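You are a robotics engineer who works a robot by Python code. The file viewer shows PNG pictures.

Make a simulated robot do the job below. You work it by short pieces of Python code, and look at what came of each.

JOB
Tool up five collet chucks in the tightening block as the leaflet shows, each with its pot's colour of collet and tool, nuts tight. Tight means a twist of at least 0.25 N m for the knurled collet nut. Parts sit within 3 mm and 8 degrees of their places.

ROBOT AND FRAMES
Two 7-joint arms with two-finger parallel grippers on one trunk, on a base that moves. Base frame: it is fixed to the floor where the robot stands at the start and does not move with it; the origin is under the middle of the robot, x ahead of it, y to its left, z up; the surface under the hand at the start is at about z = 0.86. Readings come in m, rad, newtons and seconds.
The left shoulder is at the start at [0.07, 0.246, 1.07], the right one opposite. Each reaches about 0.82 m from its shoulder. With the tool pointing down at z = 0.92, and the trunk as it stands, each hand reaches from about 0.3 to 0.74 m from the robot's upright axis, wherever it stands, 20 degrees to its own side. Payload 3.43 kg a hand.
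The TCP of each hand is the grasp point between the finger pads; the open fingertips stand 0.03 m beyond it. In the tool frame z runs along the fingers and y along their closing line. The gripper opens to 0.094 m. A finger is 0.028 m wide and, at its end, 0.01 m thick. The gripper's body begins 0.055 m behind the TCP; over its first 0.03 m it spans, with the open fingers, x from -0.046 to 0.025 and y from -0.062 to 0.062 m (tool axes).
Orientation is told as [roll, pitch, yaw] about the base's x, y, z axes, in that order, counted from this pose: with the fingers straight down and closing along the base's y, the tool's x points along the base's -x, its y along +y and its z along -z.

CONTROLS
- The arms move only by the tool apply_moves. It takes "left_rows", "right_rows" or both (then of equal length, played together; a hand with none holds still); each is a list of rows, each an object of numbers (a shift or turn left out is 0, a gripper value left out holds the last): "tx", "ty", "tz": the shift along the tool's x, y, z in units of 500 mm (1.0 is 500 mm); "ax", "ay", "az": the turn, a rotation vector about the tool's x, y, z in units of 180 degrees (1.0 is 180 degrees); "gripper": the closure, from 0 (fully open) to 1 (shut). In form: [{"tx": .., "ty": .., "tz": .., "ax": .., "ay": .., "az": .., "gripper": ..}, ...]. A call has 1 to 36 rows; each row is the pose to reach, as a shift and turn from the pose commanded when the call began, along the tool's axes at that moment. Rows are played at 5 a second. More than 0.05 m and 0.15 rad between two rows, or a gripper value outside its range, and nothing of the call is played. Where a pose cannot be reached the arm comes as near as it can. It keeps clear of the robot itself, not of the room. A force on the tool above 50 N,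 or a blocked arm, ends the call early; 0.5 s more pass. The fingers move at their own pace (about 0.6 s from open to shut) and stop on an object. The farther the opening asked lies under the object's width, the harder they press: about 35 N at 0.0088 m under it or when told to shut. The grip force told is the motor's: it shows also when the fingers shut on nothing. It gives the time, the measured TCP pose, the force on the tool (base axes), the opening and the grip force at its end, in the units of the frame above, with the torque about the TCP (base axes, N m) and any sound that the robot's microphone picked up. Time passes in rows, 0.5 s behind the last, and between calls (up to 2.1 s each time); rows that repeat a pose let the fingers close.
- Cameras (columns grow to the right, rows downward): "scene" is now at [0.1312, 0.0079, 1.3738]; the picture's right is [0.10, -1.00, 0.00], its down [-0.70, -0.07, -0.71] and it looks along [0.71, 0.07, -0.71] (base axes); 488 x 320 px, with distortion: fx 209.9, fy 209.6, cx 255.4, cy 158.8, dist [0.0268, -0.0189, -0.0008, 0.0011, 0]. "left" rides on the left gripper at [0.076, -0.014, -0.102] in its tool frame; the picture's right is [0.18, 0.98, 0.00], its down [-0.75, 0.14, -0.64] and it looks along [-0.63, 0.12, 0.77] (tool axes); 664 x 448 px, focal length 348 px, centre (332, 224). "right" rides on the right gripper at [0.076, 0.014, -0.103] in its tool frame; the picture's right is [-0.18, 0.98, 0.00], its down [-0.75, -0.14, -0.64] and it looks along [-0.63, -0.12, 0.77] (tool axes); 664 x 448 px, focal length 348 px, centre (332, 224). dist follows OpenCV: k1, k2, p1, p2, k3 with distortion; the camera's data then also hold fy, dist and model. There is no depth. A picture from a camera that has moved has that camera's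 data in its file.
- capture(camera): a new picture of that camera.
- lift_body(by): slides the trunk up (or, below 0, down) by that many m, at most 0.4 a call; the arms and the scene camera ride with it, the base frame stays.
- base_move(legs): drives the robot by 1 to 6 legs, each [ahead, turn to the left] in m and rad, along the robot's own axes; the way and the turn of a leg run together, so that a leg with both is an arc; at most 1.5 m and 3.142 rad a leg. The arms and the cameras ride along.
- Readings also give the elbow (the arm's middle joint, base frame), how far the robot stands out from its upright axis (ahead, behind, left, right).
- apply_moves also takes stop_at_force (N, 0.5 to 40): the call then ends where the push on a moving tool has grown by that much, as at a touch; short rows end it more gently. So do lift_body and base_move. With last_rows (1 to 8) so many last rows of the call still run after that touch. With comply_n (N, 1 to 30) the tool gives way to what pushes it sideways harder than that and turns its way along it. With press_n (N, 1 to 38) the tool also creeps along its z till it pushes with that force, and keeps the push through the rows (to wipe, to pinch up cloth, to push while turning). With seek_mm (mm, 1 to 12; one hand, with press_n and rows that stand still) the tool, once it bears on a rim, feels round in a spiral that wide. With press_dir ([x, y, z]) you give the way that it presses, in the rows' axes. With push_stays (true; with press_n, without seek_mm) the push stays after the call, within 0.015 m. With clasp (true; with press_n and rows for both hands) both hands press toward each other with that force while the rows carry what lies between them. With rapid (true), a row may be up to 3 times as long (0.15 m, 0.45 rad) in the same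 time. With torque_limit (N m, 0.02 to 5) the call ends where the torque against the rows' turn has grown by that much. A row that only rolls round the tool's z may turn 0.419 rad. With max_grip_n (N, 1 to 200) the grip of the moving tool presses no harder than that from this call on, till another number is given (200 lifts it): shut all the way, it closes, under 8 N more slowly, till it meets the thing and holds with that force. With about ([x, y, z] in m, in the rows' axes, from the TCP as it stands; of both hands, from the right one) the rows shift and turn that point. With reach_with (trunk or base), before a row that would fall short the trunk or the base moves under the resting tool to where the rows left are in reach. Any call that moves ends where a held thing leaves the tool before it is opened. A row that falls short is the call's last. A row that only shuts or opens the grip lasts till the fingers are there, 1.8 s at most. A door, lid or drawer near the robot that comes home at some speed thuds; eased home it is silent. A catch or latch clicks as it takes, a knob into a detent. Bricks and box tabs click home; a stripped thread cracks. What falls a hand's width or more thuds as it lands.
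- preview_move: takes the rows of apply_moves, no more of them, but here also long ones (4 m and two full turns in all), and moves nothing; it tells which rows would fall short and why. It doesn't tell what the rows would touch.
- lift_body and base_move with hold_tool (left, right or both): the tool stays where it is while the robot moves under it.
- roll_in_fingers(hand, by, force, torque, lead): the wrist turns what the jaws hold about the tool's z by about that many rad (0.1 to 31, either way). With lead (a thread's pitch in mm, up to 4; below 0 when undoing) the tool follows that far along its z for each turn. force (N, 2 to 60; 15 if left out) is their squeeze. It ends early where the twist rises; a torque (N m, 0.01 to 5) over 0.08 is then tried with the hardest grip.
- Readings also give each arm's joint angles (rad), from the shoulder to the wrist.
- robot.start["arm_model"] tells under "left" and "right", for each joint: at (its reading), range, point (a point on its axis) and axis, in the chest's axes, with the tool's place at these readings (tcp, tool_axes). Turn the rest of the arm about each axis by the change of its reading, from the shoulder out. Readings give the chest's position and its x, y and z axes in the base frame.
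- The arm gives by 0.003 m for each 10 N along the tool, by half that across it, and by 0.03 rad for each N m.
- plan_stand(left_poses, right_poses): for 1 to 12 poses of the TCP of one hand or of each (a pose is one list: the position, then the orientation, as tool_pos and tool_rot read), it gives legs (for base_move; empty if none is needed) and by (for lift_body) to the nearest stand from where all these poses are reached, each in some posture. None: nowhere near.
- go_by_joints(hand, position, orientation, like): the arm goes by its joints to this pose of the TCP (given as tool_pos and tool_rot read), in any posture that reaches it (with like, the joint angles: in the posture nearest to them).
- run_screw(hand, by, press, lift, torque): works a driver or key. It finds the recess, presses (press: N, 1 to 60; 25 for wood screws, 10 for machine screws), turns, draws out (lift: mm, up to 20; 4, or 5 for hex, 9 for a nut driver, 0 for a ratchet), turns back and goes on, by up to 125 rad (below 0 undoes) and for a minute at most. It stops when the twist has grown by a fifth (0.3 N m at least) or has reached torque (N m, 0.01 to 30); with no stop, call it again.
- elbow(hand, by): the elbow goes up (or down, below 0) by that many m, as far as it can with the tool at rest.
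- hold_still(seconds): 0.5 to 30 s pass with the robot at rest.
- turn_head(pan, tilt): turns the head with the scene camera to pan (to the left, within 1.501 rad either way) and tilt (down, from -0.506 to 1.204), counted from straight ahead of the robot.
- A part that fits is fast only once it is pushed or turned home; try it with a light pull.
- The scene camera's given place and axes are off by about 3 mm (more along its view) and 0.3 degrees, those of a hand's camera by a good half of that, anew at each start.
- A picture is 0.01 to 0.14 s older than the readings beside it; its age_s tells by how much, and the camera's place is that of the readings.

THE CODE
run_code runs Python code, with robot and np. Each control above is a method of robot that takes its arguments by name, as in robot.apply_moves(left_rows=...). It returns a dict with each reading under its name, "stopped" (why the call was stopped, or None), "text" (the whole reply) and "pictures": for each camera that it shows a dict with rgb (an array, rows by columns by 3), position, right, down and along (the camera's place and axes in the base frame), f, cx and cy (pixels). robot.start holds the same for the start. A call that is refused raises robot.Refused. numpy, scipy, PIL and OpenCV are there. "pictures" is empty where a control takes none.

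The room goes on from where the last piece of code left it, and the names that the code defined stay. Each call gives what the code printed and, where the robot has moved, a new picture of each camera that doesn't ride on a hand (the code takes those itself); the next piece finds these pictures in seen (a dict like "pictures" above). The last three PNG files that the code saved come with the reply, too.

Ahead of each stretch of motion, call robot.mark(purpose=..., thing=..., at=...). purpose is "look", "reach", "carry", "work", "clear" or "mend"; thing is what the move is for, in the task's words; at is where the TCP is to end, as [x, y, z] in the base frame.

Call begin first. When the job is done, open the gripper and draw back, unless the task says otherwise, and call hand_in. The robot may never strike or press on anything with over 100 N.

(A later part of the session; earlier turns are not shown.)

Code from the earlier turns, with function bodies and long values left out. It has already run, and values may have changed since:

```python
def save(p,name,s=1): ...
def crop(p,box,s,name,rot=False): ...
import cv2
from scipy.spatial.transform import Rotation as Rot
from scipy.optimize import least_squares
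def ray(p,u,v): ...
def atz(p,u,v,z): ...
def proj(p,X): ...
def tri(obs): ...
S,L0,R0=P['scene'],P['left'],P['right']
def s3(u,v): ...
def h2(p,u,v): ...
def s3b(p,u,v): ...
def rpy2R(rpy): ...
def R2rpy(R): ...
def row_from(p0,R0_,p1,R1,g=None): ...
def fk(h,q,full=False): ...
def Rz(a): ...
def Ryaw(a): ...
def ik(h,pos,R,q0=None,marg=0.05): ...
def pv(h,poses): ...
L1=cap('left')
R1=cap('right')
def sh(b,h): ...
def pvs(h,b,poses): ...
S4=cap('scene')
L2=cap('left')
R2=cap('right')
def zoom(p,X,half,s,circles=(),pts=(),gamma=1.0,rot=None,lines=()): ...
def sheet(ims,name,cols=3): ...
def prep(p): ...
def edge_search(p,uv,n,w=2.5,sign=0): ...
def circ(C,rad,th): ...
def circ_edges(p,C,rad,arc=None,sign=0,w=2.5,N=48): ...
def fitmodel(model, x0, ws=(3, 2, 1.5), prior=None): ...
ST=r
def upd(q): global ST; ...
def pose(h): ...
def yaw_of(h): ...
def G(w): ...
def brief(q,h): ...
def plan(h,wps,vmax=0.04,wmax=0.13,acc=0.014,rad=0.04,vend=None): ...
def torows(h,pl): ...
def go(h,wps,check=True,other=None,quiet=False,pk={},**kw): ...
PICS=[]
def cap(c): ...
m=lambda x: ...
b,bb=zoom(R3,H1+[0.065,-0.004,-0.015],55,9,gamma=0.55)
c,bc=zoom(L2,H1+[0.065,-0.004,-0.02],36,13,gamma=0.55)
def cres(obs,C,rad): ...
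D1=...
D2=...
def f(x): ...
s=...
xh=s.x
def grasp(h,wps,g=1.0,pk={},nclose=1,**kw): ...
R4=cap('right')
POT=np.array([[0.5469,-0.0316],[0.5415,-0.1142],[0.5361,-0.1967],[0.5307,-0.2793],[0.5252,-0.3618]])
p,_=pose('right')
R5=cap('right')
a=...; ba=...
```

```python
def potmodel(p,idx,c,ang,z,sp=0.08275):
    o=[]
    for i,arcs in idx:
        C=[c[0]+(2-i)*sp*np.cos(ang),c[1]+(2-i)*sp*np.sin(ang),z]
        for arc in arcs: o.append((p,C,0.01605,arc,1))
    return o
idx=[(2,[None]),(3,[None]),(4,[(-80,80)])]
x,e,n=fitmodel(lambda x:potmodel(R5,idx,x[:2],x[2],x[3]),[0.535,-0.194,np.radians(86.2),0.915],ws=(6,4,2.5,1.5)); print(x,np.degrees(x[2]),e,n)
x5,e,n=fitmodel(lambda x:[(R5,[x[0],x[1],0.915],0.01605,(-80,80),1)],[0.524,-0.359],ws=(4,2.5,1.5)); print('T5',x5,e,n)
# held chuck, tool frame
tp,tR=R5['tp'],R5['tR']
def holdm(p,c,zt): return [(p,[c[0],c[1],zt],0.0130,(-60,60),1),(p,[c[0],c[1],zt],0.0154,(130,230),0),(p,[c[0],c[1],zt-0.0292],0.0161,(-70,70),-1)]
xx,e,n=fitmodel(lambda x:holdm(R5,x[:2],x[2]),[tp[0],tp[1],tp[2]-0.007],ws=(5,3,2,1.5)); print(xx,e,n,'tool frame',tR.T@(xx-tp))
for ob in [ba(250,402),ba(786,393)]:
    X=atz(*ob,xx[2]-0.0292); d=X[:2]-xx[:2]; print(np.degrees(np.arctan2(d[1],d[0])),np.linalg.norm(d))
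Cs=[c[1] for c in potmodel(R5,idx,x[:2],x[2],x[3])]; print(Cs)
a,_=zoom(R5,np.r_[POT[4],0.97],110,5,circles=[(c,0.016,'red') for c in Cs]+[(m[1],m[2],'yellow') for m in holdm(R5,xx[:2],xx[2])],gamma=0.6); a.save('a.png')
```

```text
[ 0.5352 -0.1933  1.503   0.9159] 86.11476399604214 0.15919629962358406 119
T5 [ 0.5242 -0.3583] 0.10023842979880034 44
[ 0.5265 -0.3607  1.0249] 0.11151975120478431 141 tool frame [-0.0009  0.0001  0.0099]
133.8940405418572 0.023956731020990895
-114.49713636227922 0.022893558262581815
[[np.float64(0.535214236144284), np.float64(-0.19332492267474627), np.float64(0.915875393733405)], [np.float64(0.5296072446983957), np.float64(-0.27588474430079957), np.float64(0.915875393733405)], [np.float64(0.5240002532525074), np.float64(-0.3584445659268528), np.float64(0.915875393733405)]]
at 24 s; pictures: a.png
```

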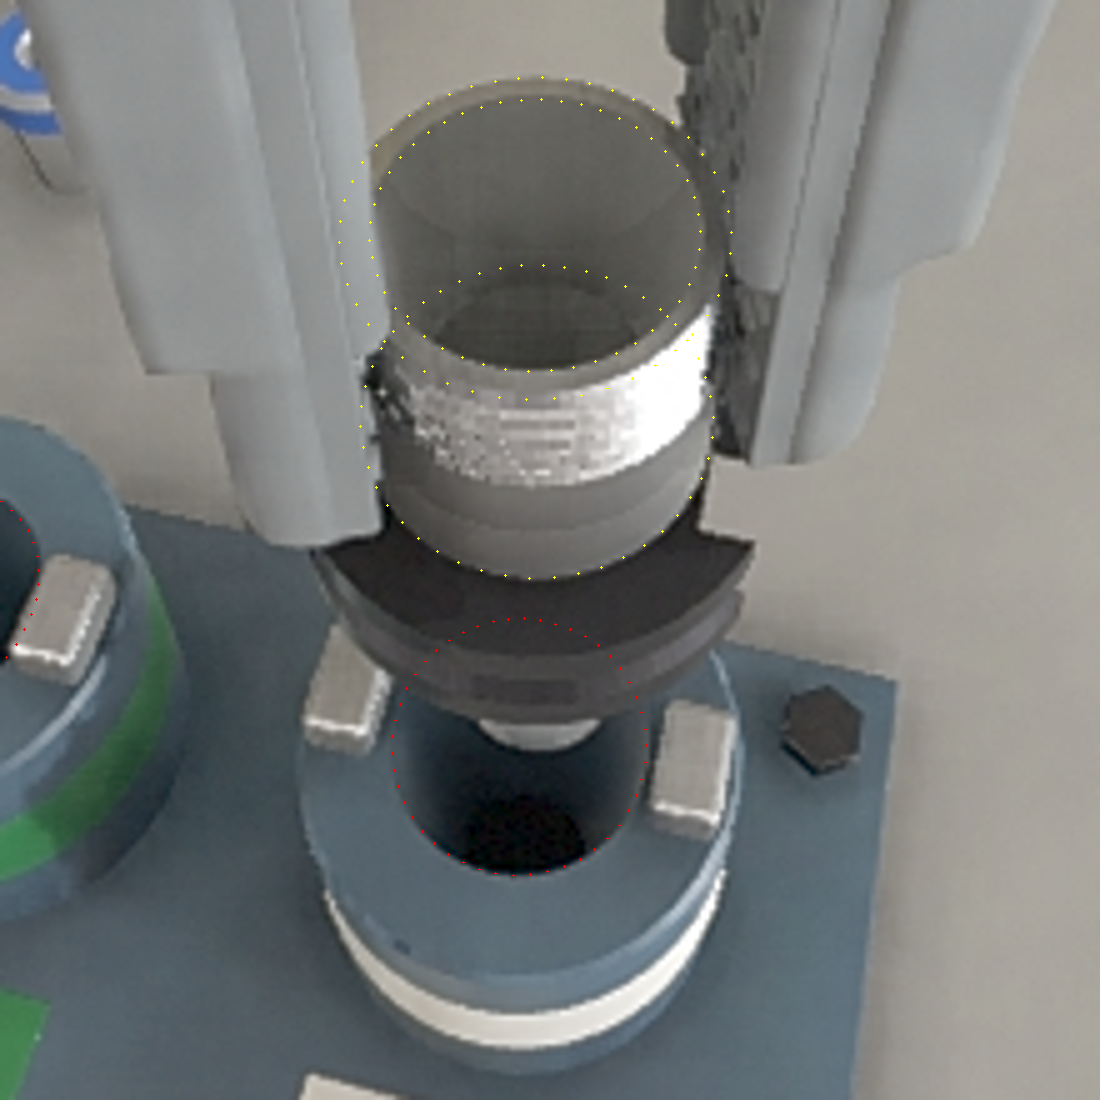

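```python
p,_=pose('right'); y=yaw_of('right')-0.005
tgt=p[:2]+np.array([-0.0017,0.0025])
go('right',[dict(p=(tgt[0],tgt[1],1.02),yaw=y,r=0.01),dict(p=(tgt[0],tgt[1],0.988),yaw=y)],pk=dict(vmax=0.02))
def down(h,d,step=0.004,dxy=(0,0),**kw):
    _,R_=pose(h); n=max(1,int(np.ceil(abs(d)/step))); rows=[]
    for k in range(1,n+1):
        t=R_.T@np.array([dxy[0]*min(1,2*k/n),dxy[1]*min(1,2*k/n),-d*k/n])/0.5; rows.append(dict(tx=float(t[0]),ty=float(t[1]),tz=float(t[2])))
    q=upd(robot.apply_moves(**{h+'_rows':rows},**kw)); brief(q,h); return q
down('right',0.026,stop_at_force=9)
R6=cap('right'); crop(R6,(0,0,664,448),2,'right.png',True)
```

```text
right t 24.9 pos [0.5245, -0.3591, 0.9869] rot [-0.003, -0.004, 0.355] F [-0.5, -0.6, -5.1] T [-0.02, 0.01, -0.02] w 0.0295 g 34.8 q [2.306, 0.433, 0.99, 2.262, -0.81, -1.201, 1.587] STOP: None
    ["right joints allow a turn about the tool's z of: [2.618, -5.585]"]
right t 26.7 pos [0.5218, -0.36, 0.9759] rot [0.002, 0.002, 0.352] F [-0.4, 0.2, -4.1] T [-0.02, 0.02, 0.01] w 0.0295 g 35.1 q [2.288, 0.41, 0.963, 2.265, -0.855, -1.155, 1.592] STOP: stopped in row 7 (right hand): the force on the tool changed by as much as was asked; the commanded pose now lies on the row's line, as far along as the tool got
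    ["right joints allow a turn about the tool's z of: [2.618, -5.585]", "stopped in row 7 (right hand): the force on the tool changed by as much as was asked; the commanded pose now lies on the row's line, as far along as the tool got"]
at 27 s; pictures: scene, right.png
```

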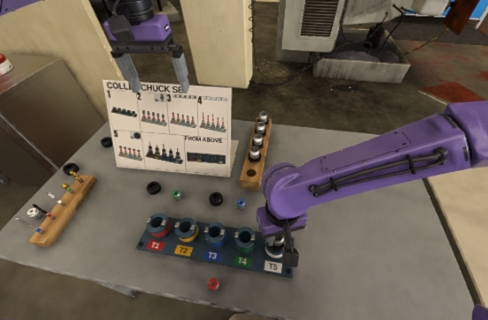

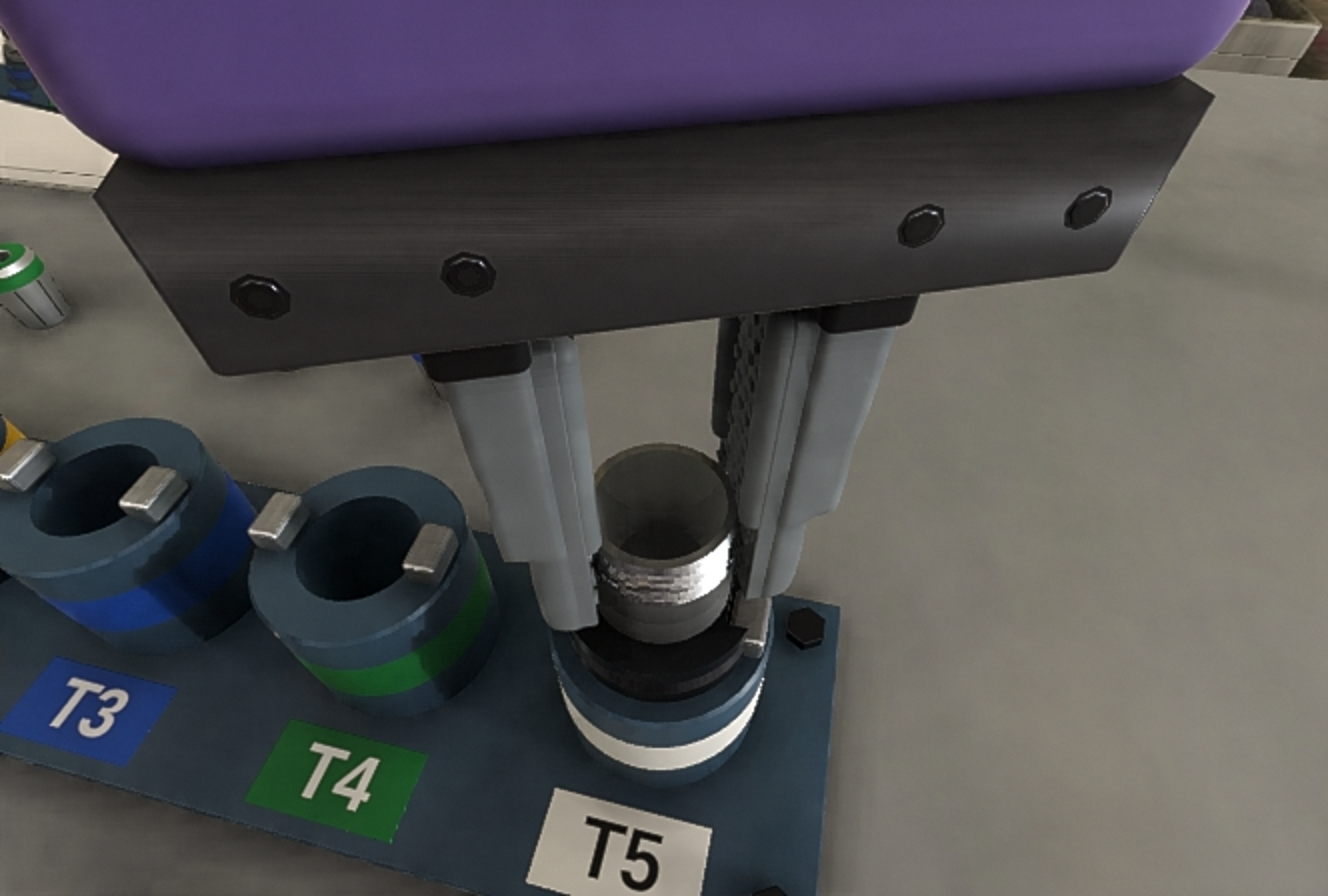

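```python
p=R6
idx=[(2,[None]),(3,[None])]
x,e,n=fitmodel(lambda x:potmodel(p,idx,x[:2],x[2],x[3]),[0.534,-0.194,np.radians(86.1),0.915],ws=(6,4,2.5,1.5),prior=lambda x:(x[2]-np.radians(86.1))*500); print(x,np.degrees(x[2]),e,n)
Cs=[c[1] for c in potmodel(p,[(i,[None]) for i in (3,4)],x[:2],x[2],x[3])]; print(np.array(Cs))
tp,tR=p['tp'],p['tR']
xx,e,n=fitmodel(lambda x:holdm(p,x[:2],x[2]),tp+tR@[-0.0009,0.0001,0.0099],ws=(3,2,1.5)); print(xx,e,n,'tool frame',tR.T@(xx-tp))
a,ba=zoom(p,np.r_[Cs[1][:2],0.925],70,8,circles=[(c,0.028,'red') for c in Cs]+[(xx-[0,0,0.0292],0.0228,'yellow'),(xx-[0,0,0.045],0.0228,'yellow')],gamma=0.5); a.save('a.png')
b,bb=zoom(p,Cs[0],70,8,gamma=0.5); b.save('b.png')
S5=cap('scene'); zoom(S5,np.r_[Cs[1][:2],0.93],30,16,gamma=0.6)[0].save('c.png')
```

```text
[ 0.5344 -0.194   1.5031  0.9174] 86.11951865779868 0.22523048795061662 74
[[ 0.5288 -0.2766  0.9174]
 [ 0.5232 -0.3592  0.9174]]
[ 0.5235 -0.3587  0.9639] 0.12017955048076154 140 tool frame [-0.002   0.0006  0.012 ]
at 27 s; pictures: a.png, b.png, c.png
```

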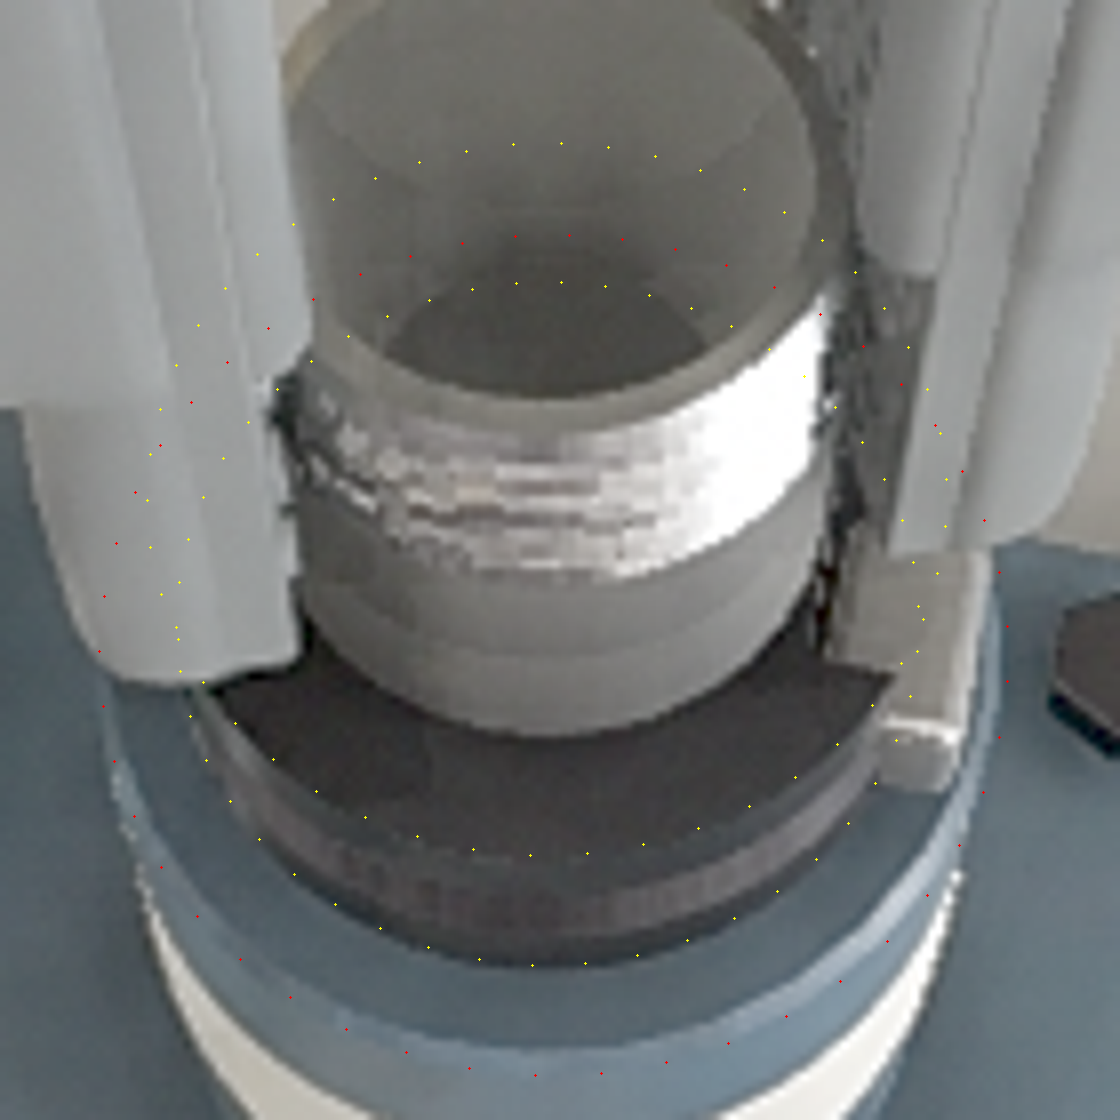

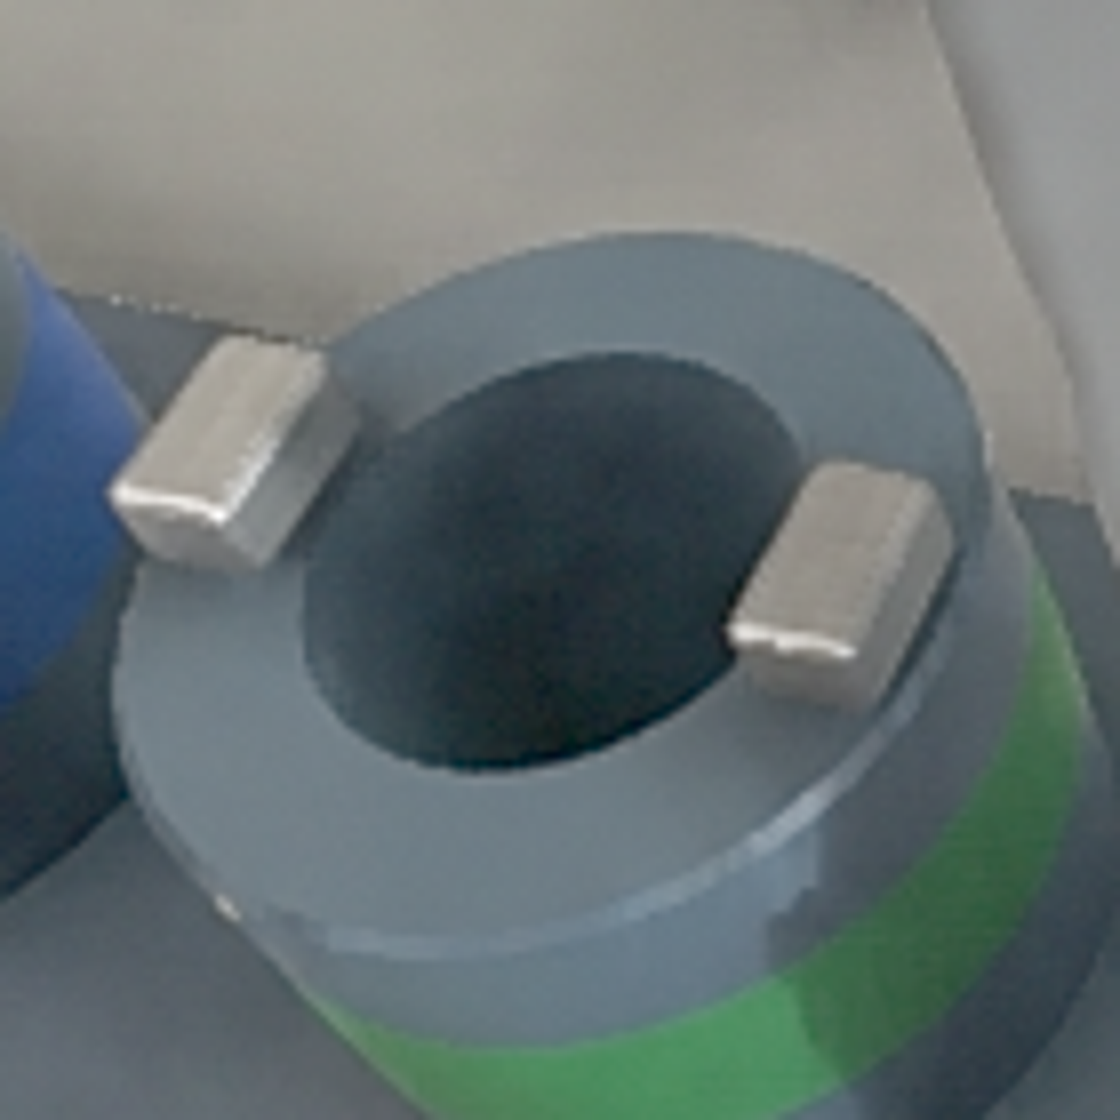

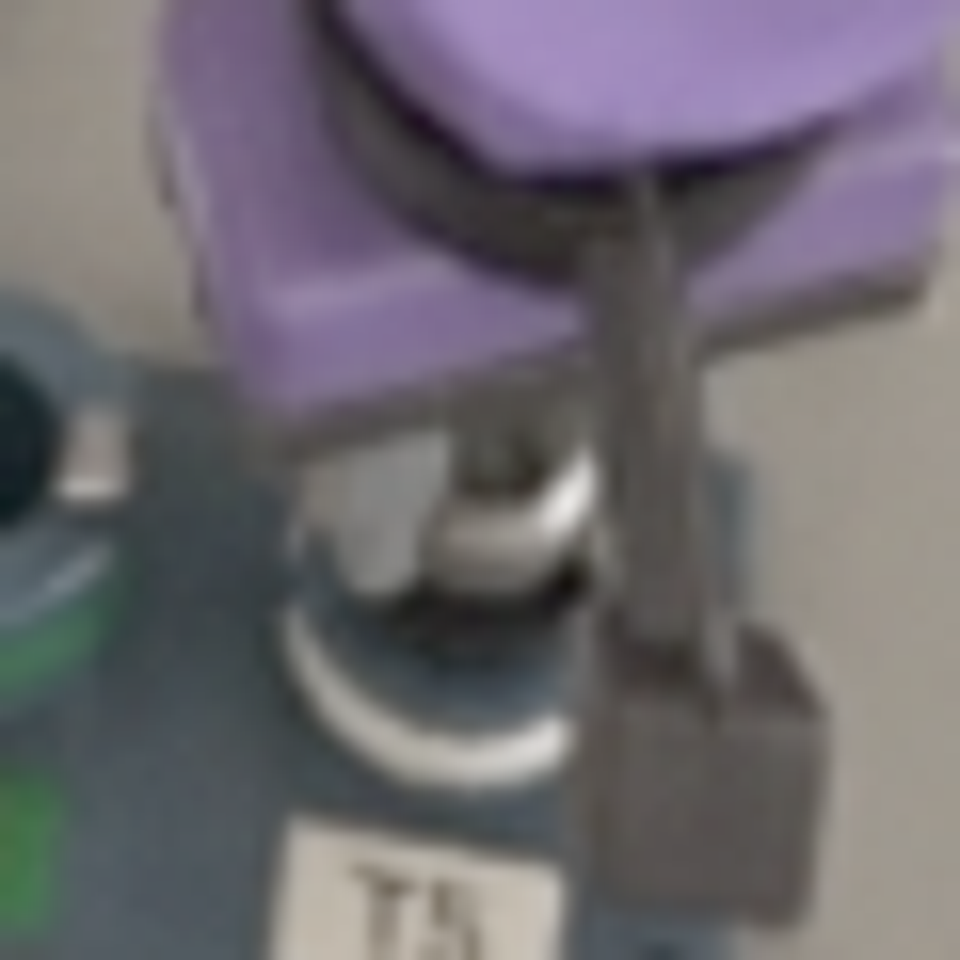

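```python
def Rc(p): return np.stack([p['right'],p['down'],p['along']],1)
for p in PICS:
    if p['cam']=='right':
        print(p['tR'].T@(p['position']-p['tp']), Rot.from_matrix(p['tR'].T@Rc(p)).as_rotvec())
q=robot.capture(camera='right'); print(q['text'],q['taken'])
print(ST['text'])
# FK from joint readings
def fkw(st,h):
    pos,R=fk(h,st[h+'_joint angles']); C=np.array(st['chest axes']).T
    return C@pos+np.array(st['chest position']),C@R
pp,RR=fkw(ST,'right'); print(pp,R2rpy(RR))
```

```text
[ 0.0772  0.0149 -0.1032] [-0.5052 -0.607   1.6756]
[ 0.0774  0.0138 -0.1026] [-0.5041 -0.61    1.6763]
[ 0.0773  0.0144 -0.102 ] [-0.5055 -0.6108  1.6779]
[ 0.0764  0.0147 -0.0998] [-0.5067 -0.6111  1.6749]
taken 
clock: 26.7
left_tool_pos: [0.7152, -0.0806, 1.2506]
left_tool_rot: [-0.002, 0.0, 0.1]
left_wrist_force: [0.2, 0.2, 0.7]
left_torque: [-0.04, -0.05, 0.03]
left_width: 0.0937
left_grasp_force: 0.1
left_joint angles: [2.665, 0.202, 0.424, 1.189, 0.262, -1.918, 0.922]
left_elbow: [0.3859, -0.021, 1.4147]
right_tool_pos: [0.5218, -0.36, 0.9759]
right_tool_rot: [0.002, 0.002, 0.352]
right_wrist_force: [-0.4, 0.2, -4.1]
right_torque: [-0.02, 0.02, 0.01]
right_width: 0.0295
right_grasp_force: 35.1
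right_joint angles: [2.288, 0.41, 0.963, 2.265, -0.855, -1.155, 1.592]
right_elbow: [0.5118, -0.6451, 1.3385]
right joints allow a turn about the tool's z of: [2.618, -5.585]
trunk travel left (down, up): [-0.75, 0.09]
robot x, y, heading: [0.1916, -0.3383, 0.107]
stands out: [0.608, 0.272, 0.362, 0.411]
chest position: [0.19, -0.3373, 1.1687]
chest axes: [[0.9948, 0.1014, 0.0], [-0.1014, 0.9948, 0.0001], [0.0, -0.0001, 1.0]]
head pan, tilt: [-0.002, 0.85]
stopped in row 7 (right hand): the force on the tool changed by as much as was asked; the commanded pose now lies on the row's line, as far along as the tool got
[ 0.5219 -0.3586  0.9723] [ 0.0021 -0.0009  0.3524]
at 27 s; pictures: none, as the robot has not moved
```

```python
L3=cap('left')
for p in (L0,L1,L2,L3): print(p['position'],Rot.from_matrix(Rc(p)).as_rotvec())
for p in (S4,S5): print(p['position'],Rot.from_matrix(Rc(p)).as_rotvec())
g=lambda p:cv2.cvtColor(p['rgb'],cv2.COLOR_RGB2GRAY).astype(np.float32)
print(cv2.phaseCorrelate(g(L2)[10:150,250:450],g(L3)[10:150,250:450]))
```

```text
[0.4717 0.1888 1.2526] [1.6648 2.0017 0.7248]
[0.4731 0.1883 1.3527] [1.6627 2.003  0.7267]
[ 0.6407 -0.1028  1.3534] [1.5694 2.0993 0.7635]
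[ 0.6406 -0.1026  1.3534] [1.5694 2.0989 0.7633]
[ 0.3184 -0.3251  1.4685] [-1.8781  1.698  -0.6401]
[ 0.3183 -0.3248  1.4684] [-1.8779  1.6984 -0.6406]
((-0.09438794855265087, -0.15715584104032132), 1.007491875688235)
at 27 s; pictures: none, as the robot has not moved
```

```python
def release(h,w,wps,pk={},nopen=1,other=None,**kw):
    # open at the spot, then follow the waypoints
    keep=ST[h+'_width']; ST[h+'_width']=w
    wps=[dict(q) for q in wps]; wps[0].setdefault('w',w)
    rows=[dict(gripper=G(w))]*nopen+torows(h,plan(h,wps,**pk)); ST[h+'_width']=keep
    args={h+'_rows':rows}
    if other:
        oh='left' if h=='right' else 'right'; ro=torows(oh,plan(oh,other)); n=max(len(ro),len(rows))
        args={h+'_rows':rows+[rows[-1]]*(n-len(rows)),oh+'_rows':ro+[ro[-1]]*(n-len(ro))}
    t=robot.preview_move(**args)['text']
    if 'every row is in reach' not in t: raise Exception(t)
    q=upd(robot.apply_moves(**args,**kw)); brief(q,h); return q
POT=np.array([[0.5349+(2-i)*0.08275*np.cos(np.radians(86.1)),-0.1936+(2-i)*0.08275*np.sin(np.radians(86.1))] for i in range(5)])
p,_=pose('right')
robot.mark(purpose='reach',thing='second collet chuck',at=[0.8093,-0.2725,0.965])
release('right',0.055,[dict(p=(p[0],p[1],1.035),r=0.03),dict(p=(0.8093,-0.2725,1.025),yaw=0.0,w=0.055)])
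R7=cap('right'); crop(R7,(0,0,664,448),2,'right.png',True)
def fitchuck(p,c,z0=0.96):
    def m(x): return [(p,[x[0],x[1],z0],0.0130,(-60,60),1),(p,[x[0],x[1],z0],0.0154,(120,240),0),(p,[x[0],x[1],z0-0.0292],0.0161,(-60,60),-1)]
    best=None
    for dx in (-0.002,0,0.002):
      for dy in (-0.002,0,0.002):
        x,e,n=fitmodel(m,[c[0]+dx,c[1]+dy],ws=(3,2,1.5))
        sc=e+2*(1-n/144)
        if best is None or sc<best[0]: best=(sc,x,e,n)
    return np.r_[best[1],z0],best[2],best[3]
def slotpts(C,ang):
    out=[]
    for s in (0,np.pi):
        u=np.array([np.cos(ang+s),np.sin(ang+s),0]); v=np.array([-u[1],u[0],0])
        for dz in (0.0292,0.0455):
            c=np.array(C)-[0,0,dz]
            out.append((np.array([c+0.0213*u+0.008*v,c+0.0165*u+0.008*v,c+0.0165*u-0.008*v,c+0.0213*u-0.008*v]),'lime'))
    return out
C,e,n=fitchuck(R7,(0.8093,-0.2725)); print(C,e,n)
a,ba=zoom(R7,C-[0,0,0.025],55,9,circles=[(C,0.0154,'red'),(C-[0,0,0.0292],0.0228,'red')],lines=slotpts(C,np.radians(11.7)),gamma=0.5); a.save('a.png')
```

```text
right t 30.2 pos [0.8119, -0.2725, 1.0229] rot [-0.004, -0.003, -0.001] F [-0.6, 0.1, -0.5] T [-0.01, 0.01, 0.01] w 0.0554 g 0.0 q [1.861, -0.12, 0.995, 0.679, -0.382, -1.74, 1.307] STOP: None
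    ["right joints allow a turn about the tool's z of: [1.92, -4.538]"]
[ 0.8111 -0.2729  0.96  ] 0.12174096970634463 144
at 30 s; pictures: scene, right.png, a.png
```

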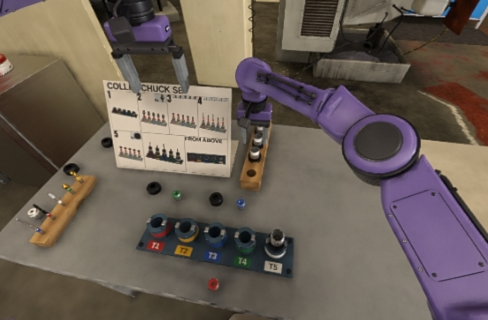

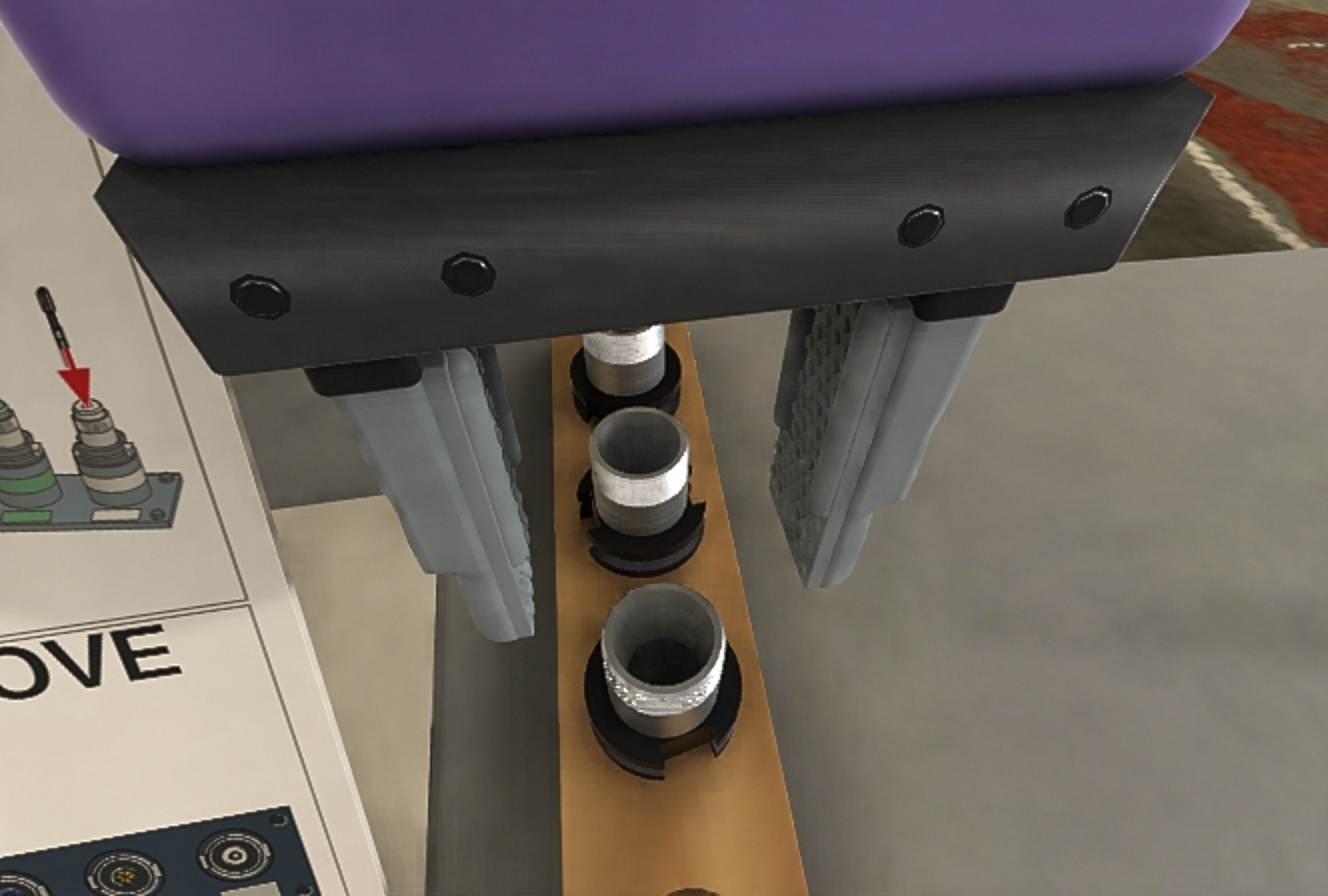

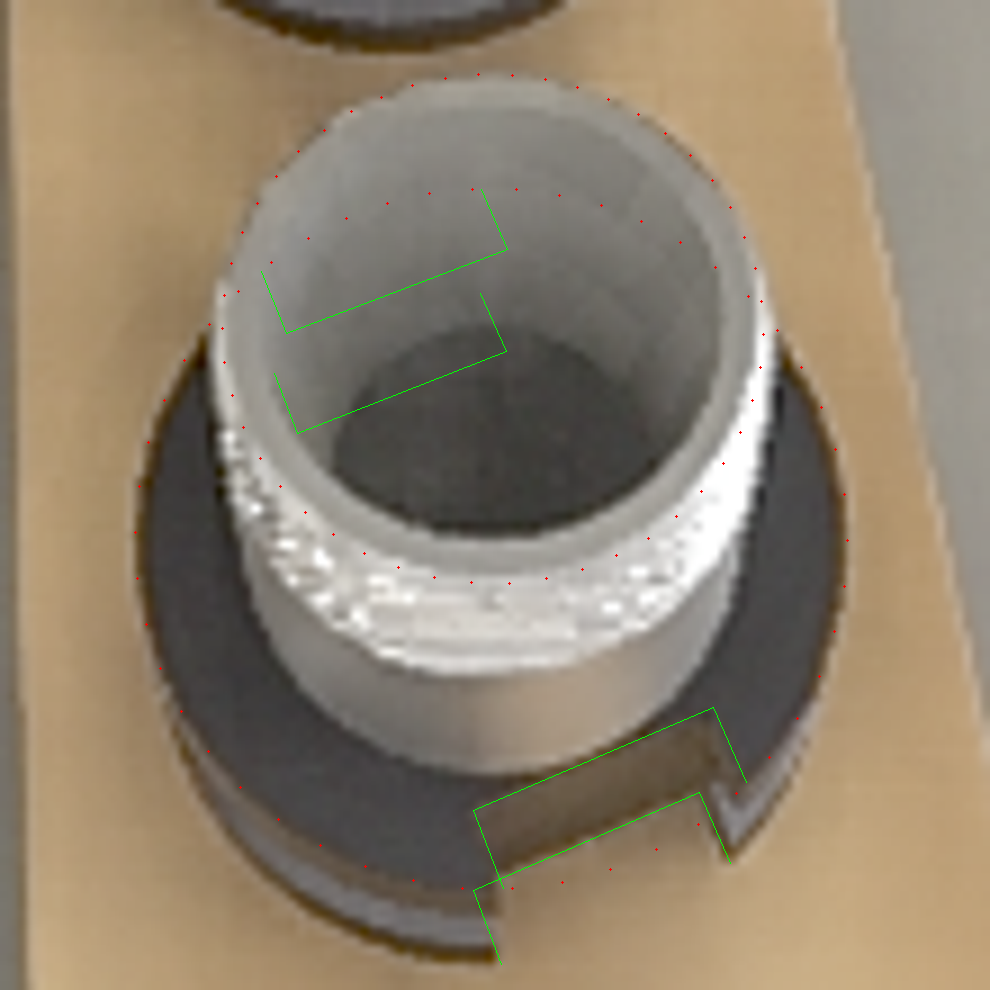

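```python
for p,c,w in ((R0,'right',0.094),(R1,'right',0.094),(R2,'right',0.094),(L0,'left',0.0937),(L1,'left',0.0937),(L2,'left',0.0937)):
    p['cam']=c; p['width']=w
MP={'right':np.array([0.0762,0.014,-0.1025]),'left':np.array([0.0762,-0.014,-0.1025])}
MR={}
MR['right']=Rot.from_matrix([p['tR'].T@Rc(p) for p in PICS if p['cam']=='right']+[rpy2R(robot.start['right_tool_rot']).T@Rc(R0)]).mean().as_matrix()
MR['left']=Rot.from_matrix([rpy2R(robot.start['left_tool_rot']).T@Rc(L0),rpy2R([-0.001,0.002,-0.001]).T@Rc(L1),rpy2R([0,0,0.1]).T@Rc(L2)]).mean().as_matrix()
print(MR['right'].T,MR['left'].T)
def toolview(p):
    h=p['cam']; q=dict(p); q['position']=MP[h]; q['right'],q['down'],q['along']=MR[h].T; return q
ims=[];BK=[]
for p in (R2,R7,L1):
    t=toolview(p); w=p['width']
    for s in (1,-1):
        pts=[(np.array([x,s*w/2,0.03]),'red') for x in (-0.014,0,0.014)]
        im,bk=zoom(t,(0,s*w/2,0.028),42,6,pts=pts,gamma=0.8); ims.append(im); BK.append(bk)
sheet(ims,'a.png',cols=2)
```

```text
[[-0.1838  0.983   0.0003]
 [-0.7537 -0.1408 -0.642 ]
 [-0.631  -0.1182  0.7667]] [[ 0.1848  0.9828 -0.0013]
 [-0.7533  0.1408 -0.6424]
 [-0.6311  0.1196  0.7664]]
at 30 s; pictures: a.png
```

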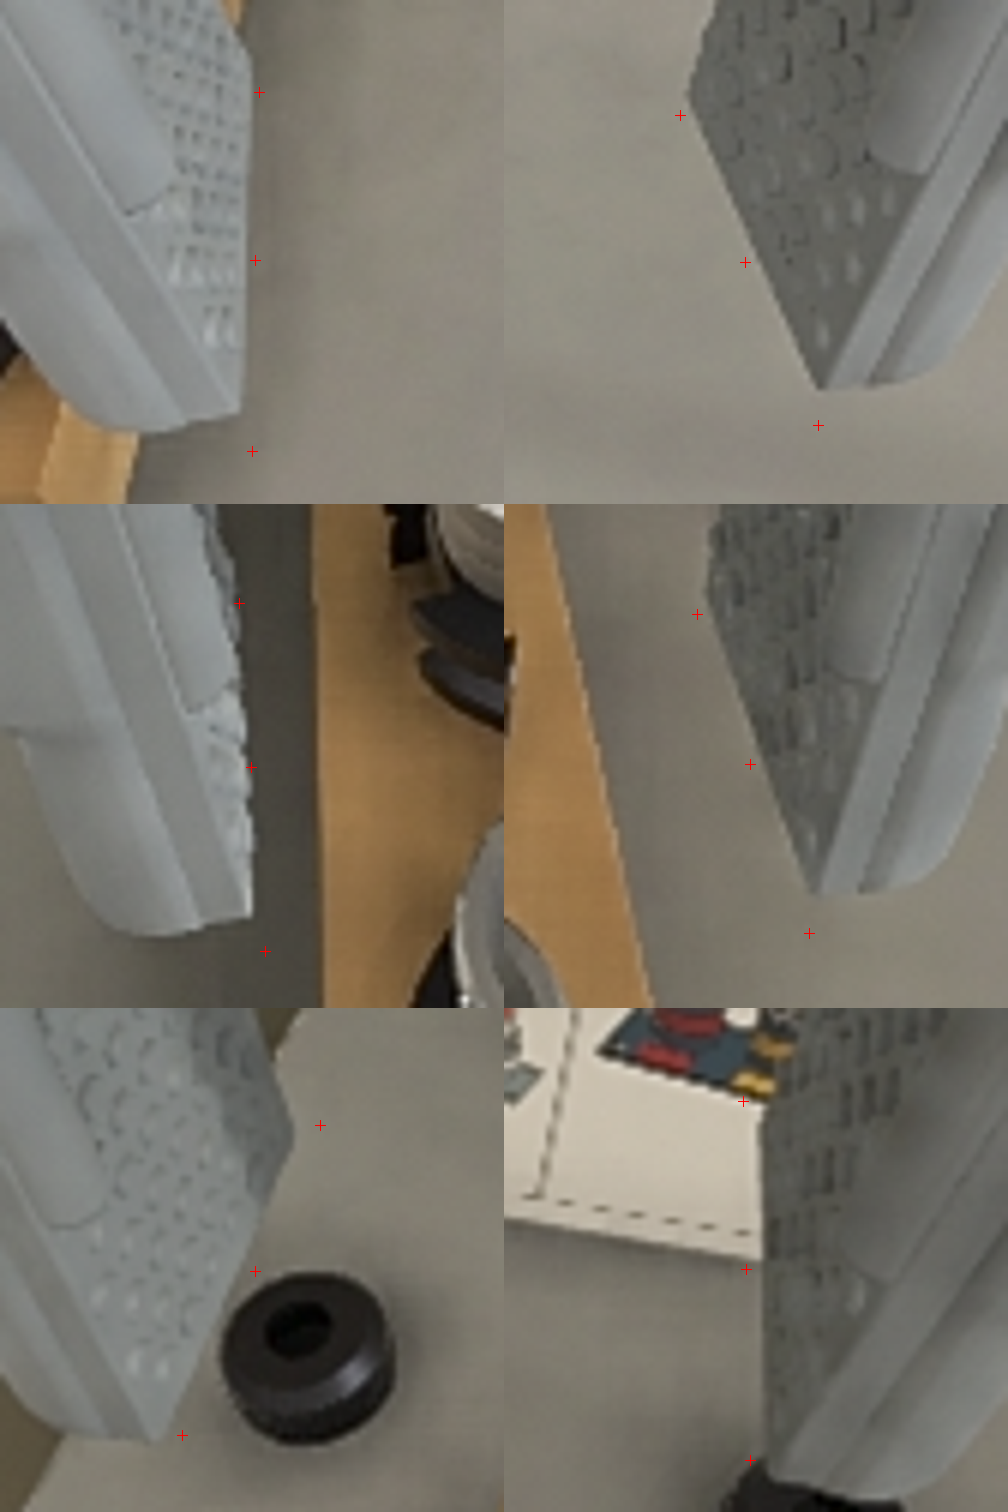

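```python
def ur(u,v): return (664-u/2-.5,448-v/2-.5)   # from the rotated 2x picture
tips=[('right',0.094,1,1,BK[0](240,413)),('right',0.094,1,-1,BK[0](252,70)),('right',0.094,-1,1,BK[1](316,389)),('right',0.094,-1,-1,BK[1](186,97)),
      ('right',0.0554,1,1,BK[2](252,412)),('right',0.0554,-1,1,BK[3](315,390)),('right',0.0554,-1,-1,BK[3](202,92)),
      ('left',0.0937,1,1,BK[4](153,434)),('left',0.0937,1,-1,BK[4](294,132)),('left',0.0937,-1,1,BK[5](264,466)),('left',0.0937,-1,-1,BK[5](255,117))]
scr={'right':[ur(261,297),ur(468,274),ur(921,226),ur(1088,206)],'left':[ur(215,225),ur(389,246),ur(861,301),ur(1080,326)]}
cor={'right':[ur(217,375),ur(1111,268),ur(96,195),ur(1214,96)],'left':[ur(188,287),ur(1127,402),ur(83,112),ur(1257,222)]}
def camof(h,d): 
    R=MR[h]@Rot.from_rotvec(d[3:6]).as_matrix()
    return dict(position=MP[h]+d[:3],right=R[:,0],down=R[:,1],along=R[:,2],f=347.6,cx=332.0-CO,cy=224.0-CO)
def resid(x):
    c={'right':camof('right',x[0:6]),'left':camof('left',x[6:12])}
    a,zt,d,xs,zs,y1,y2,x3,z3,y3,x4,z4=x[12:24]; o=[]
    for h,w,s,sx,(_,u,v) in tips: o+=list((proj(c[h],[sx*a,s*(w/2+d),zt])[0]-[u,v])/(0.4 if sx>0 else 1.0))
    for h in c:
        for Y,uv in zip((y2,y1,-y1,-y2),scr[h]): o+=list((proj(c[h],[xs,Y,zs])[0]-uv)/0.7)
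        for X,uv in zip(([x3,y3,z3],[x3,-y3,z3],[x4,y3,z4],[x4,-y3,z4]),cor[h]): o+=list((proj(c[h],X)[0]-uv)/1.0)
    o+=list(x[0:3]/0.0015)+list(x[6:9]/0.0015)+list(x[3:6]/0.003)+list(x[9:12]/0.003)+[(a-0.014)/0.0005,(zt-0.03)/0.0007,d/0.001]
    return np.array(o)
for CO in (0,0.5):
    s=least_squares(resid,np.r_[np.zeros(12),0.014,0.03,0,0.02,-0.065,0.02,0.04,0.015,-0.055,0.05,0.02,-0.07],x_scale=0.001,loss='soft_l1')
    cov=np.linalg.inv(s.jac.T@s.jac)
    print(CO,s.cost,'\n',s.x[:6]*1e3,'\n',s.x[6:12]*1e3,'\n',s.x[12:]*1e3,'\n sd',np.sqrt(np.diag(cov))[:12]*1e3,'\n',np.round(s.fun,1))
```

```text
0 10.277237384083184 
 [ 2.4393  0.4133  0.1963 -1.8092 -0.0822 -0.7731] 
 [-1.8584 -0.1024  0.4254  1.5629 -0.9235  0.1946] 
 [ 13.5071  29.8661   1.1062  22.948  -63.5153  22.1621  40.3929  22.6937 -55.051   48.1307  22.4459 -73.8493] 
 sd [0.6514 0.3159 0.8638 2.7113 2.0349 1.2244 0.6269 0.3036 0.8574 2.6513 2.0848 1.333 ] 
 [-0.1  0.1  0.6 -0.4 -1.2  0.1 -0.1  0.2  0.6  0.5  0.7 -0.3 -0.7  0.5 -1.  -0.1  0.4  0.2  0.6 -0.7  0.2  0.4  0.2 -0.1 -0.7 -0.3 -0.1  0.5  0.1
 -0.9  0.5 -0.  -1.3  0.5 -0.1 -0.3  0.8  0.3 -0.1 -1.   0.3 -0.1 -0.2  0.8 -0.2  0.8 -1.4  0.4  0.7 -0.9  0.5  0.4 -0.1 -0.2  1.6  0.3  0.1 -1.2
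 -0.1  0.3 -0.6 -0.  -0.3  0.5 -0.3  0.1 -1.  -0.2  1.1]
0.5 10.564019067658885 
 [ 2.6383  0.3831  0.2458 -1.6952 -0.8856 -0.7297] 
 [-1.672  -0.1107  0.479   1.6242 -2.0156 -0.0292] 
 [ 13.5237  29.8441   1.12    23.1202 -63.5506  22.141   40.3574  22.8389 -55.0813  48.1056  22.6003 -73.8589] 
 sd [0.641  0.3246 0.8619 2.684  2.1104 1.2214 0.6186 0.3225 0.8552 2.6495 2.263  1.3353] 
 [-0.2  0.1  0.5 -0.4 -1.3  0.1 -0.2  0.2  0.5  0.5  0.5 -0.3 -0.7  0.5 -1.3 -0.2  0.2  0.2  0.4 -0.7  0.1  0.4  0.3 -0.  -0.8 -0.3 -0.1  0.4  0.2
 -1.   0.6  0.  -1.2  0.4  0.1 -0.2  1.   0.1 -0.  -0.9  0.3 -0.  -0.3  0.7 -0.1  0.7 -1.3  0.4  0.8 -0.9  0.7  0.5  0.1 -0.3  1.8  0.3  0.2 -1.1
 -0.1  0.3 -0.6 -0.3 -0.2  0.5 -0.7 -0.  -1.  -0.2  1.1]
at 30 s; pictures: none, as the robot has not moved
```

```python
CO=0; s=least_squares(resid,s.x,x_scale=0.001,loss='soft_l1')
CAL={'right':s.x[0:6].copy(),'left':s.x[6:12].copy()}
def calib(p):
    h=p['cam']
    if 'raw' not in p: p['raw']=(np.array(p['position']),Rc(p))
    cp,cR=p['raw']; R2_=cR@MR[h].T
    R=Rot.from_matrix([R2_,p['tR']]).mean().as_matrix() if 'tR' in p else R2_
    t=cp-R@MP[h]
    if 'tp' in p: t=0.5*(t+p['tp'])
    p['fp'],p['fR']=t,R
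    d=CAL[h]; M=R@MR[h]@Rot.from_rotvec(d[3:6]).as_matrix()
    p['position']=t+R@(MP[h]+d[:3]); p['right'],p['down'],p['along']=M.T
    return p
FUSED={}
def pose(h):
    if h in FUSED and FUSED[h][0]==ST['clock']: return FUSED[h][1].copy(),FUSED[h][2].copy()
    return np.array(ST[h+'_tool_pos']),rpy2R(ST[h+'_tool_rot'])
def yaw_of(h): return R2rpy(pose(h)[1])[2]
def cap(c):
    p=robot.capture(camera=c)['pictures'][c]; p['cam']=c; p['clock']=ST['clock']
    if c!='scene':
        p['tp'],p['tR']=np.array(ST[c+'_tool_pos']),rpy2R(ST[c+'_tool_rot']); p['width']=ST[c+'_width']; calib(p)
        FUSED[c]=(ST['clock'],p['fp'],p['fR'])
    PICS.append(p); return p
for p in [q for q in PICS if q['cam']!='scene']+[R0,R1,R2,L0,L1,L2]: calib(p)
R7=cap('right')
C,e,n=fitchuck(R7,(0.809,-0.2729)); print(C,e,n,pose('right')[0])
robot.mark(purpose='reach',thing='second collet chuck',at=[C[0],C[1],0.966])
grasp('right',[dict(p=(C[0],C[1],1.0),yaw=0,w=0.055,r=0.02),dict(p=(C[0],C[1],0.966),yaw=0,w=0.05)],pk=dict(vmax=0.025))
R8=cap('right')
def heldchuck(p,z=0.008):
    tp,tR=p['fp'],p['fR']
    xx,e,n=fitmodel(lambda x:holdm(p,x[:2],x[2]),tp+tR@[0.0,0.0,z],ws=(6,4,2,1.5)); return xx,tR.T@(xx-tp),e,n
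print(heldchuck(R8))
yT=np.radians(86.1-11.7)
robot.mark(purpose='carry',thing='second collet chuck to pot T4',at=[POT[3][0],POT[3][1],0.97])
p,_=pose('right')
go('right',[dict(p=(p[0],p[1],1.065),r=0.025),dict(p=(0.74,-0.28,1.065),yaw=0.15,r=0.03),dict(p=(POT[3][0]-0.002,POT[3][1],1.062),yaw=yT,r=0.025),dict(p=(POT[3][0]-0.002,POT[3][1],1.035),yaw=yT)],pk=dict(vmax=0.035,acc=0.01))
R9=cap('right'); crop(R9,(0,0,664,448),2,'right.png',True)
```

```text
[ 0.8089 -0.2726  0.96  ] 0.1799533286166057 144 [ 0.8116 -0.2724  1.0242]
right t 32.3 pos [0.8083, -0.2722, 0.9653] rot [-0.004, -0.003, -0.003] F [2.8, -0.9, 0.5] T [0.01, -0.04, -0.03] w 0.0308 g 35.0 q [1.794, -0.122, 0.93, 0.724, -0.445, -1.588, 1.265] STOP: None
    ["right joints allow a turn about the tool's z of: [1.92, -4.538]"]
(array([ 0.8085, -0.2716,  0.9585]), array([-0.0006,  0.0002,  0.0074]), 0.1088377050352141, 135)
right t 36.4 pos [0.5285, -0.2762, 1.0356] rot [0.002, 0.0, 1.305] F [-0.2, 0.0, -5.8] T [-0.03, 0.03, 0.03] w 0.0308 g 35.3 q [2.101, 0.279, 1.304, 2.002, -0.695, -1.517, 0.827] STOP: None
    ["right joints allow a turn about the tool's z of: [3.142, -4.712]"]
at 36 s; pictures: scene, right.png
```

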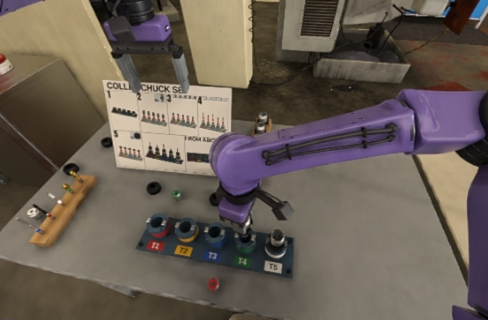

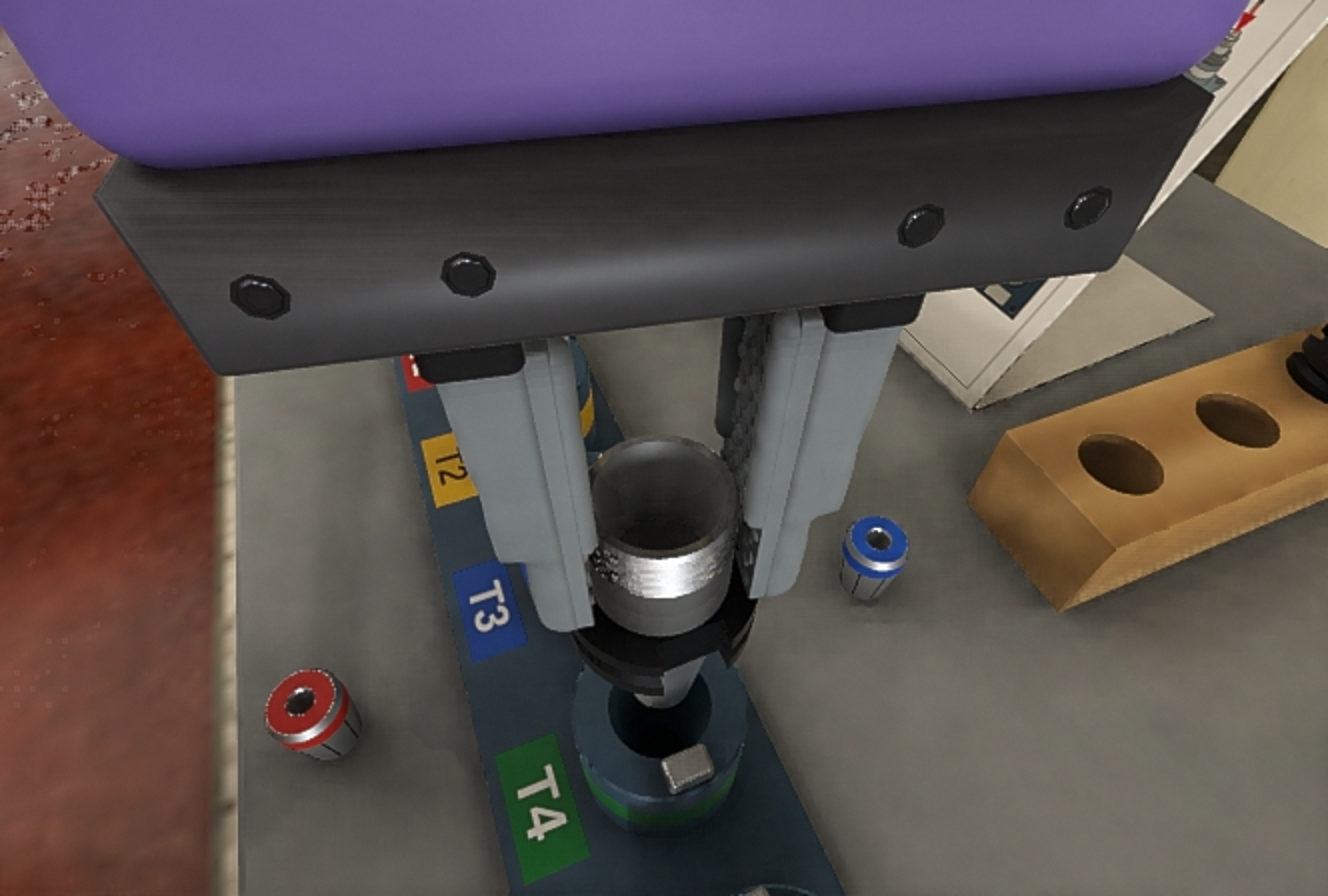

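```python
def fitpot(p,c,z=0.916,arcs=((-85,-25),(25,85))):
    best=None
    for dx in (-0.002,0.002):
      for dy in (-0.002,0.002):
        x,e,n=fitmodel(lambda x:[(p,[x[0],x[1],z],0.01605,a,1) for a in arcs],[c[0]+dx,c[1]+dy],ws=(4,2.5,1.5))
        sc=e+2*(1-n/(48*len(arcs)))
        if best is None or sc<best[0]: best=(sc,x,e,n)
    return np.r_[best[1],z],best[2],best[3]
KA=np.radians(86.1)
def keypts(Cp):
    out=[]
    for s in (0,np.pi):
        u=np.array([np.cos(KA+s),np.sin(KA+s),0]); v=np.array([-u[1],u[0],0]); c=np.array(Cp)+[0,0,0.008]
        out.append((np.array([c+0.026*u+0.007*v,c+0.0175*u+0.007*v,c+0.0175*u-0.007*v,c+0.026*u-0.007*v,c+0.026*u+0.007*v]),'cyan'))
    return out
def hovercheck(p,i):
    Cp,e,n=fitpot(p,POT[i]); xx,tl,e2,n2=heldchuck(p); print('pot',Cp,e,n,'chuck',xx,tl,e2,n2,'shift',(Cp-xx)[:2])
    a,ba=zoom(p,0.5*(Cp+xx)-[0,0,0.01],85,6,circles=[(Cp,0.016,'red'),(xx,0.0154,'yellow'),(xx-[0,0,0.0292],0.0228,'yellow')],lines=slotpts(xx,KA)+keypts(Cp),gamma=0.5); a.save('a.png')
    return (Cp-xx)[:2],xx,ba
d,xx,ba=hovercheck(R9,3)
```

```text
pot [ 0.5278 -0.2764  0.916 ] 0.2009316082029616 94 chuck [ 0.5285 -0.2756  1.0276] [-0.0005  0.0003  0.0075] 0.11550785569485933 128 shift [-0.0007 -0.0009]
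at 36 s; pictures: a.png
```

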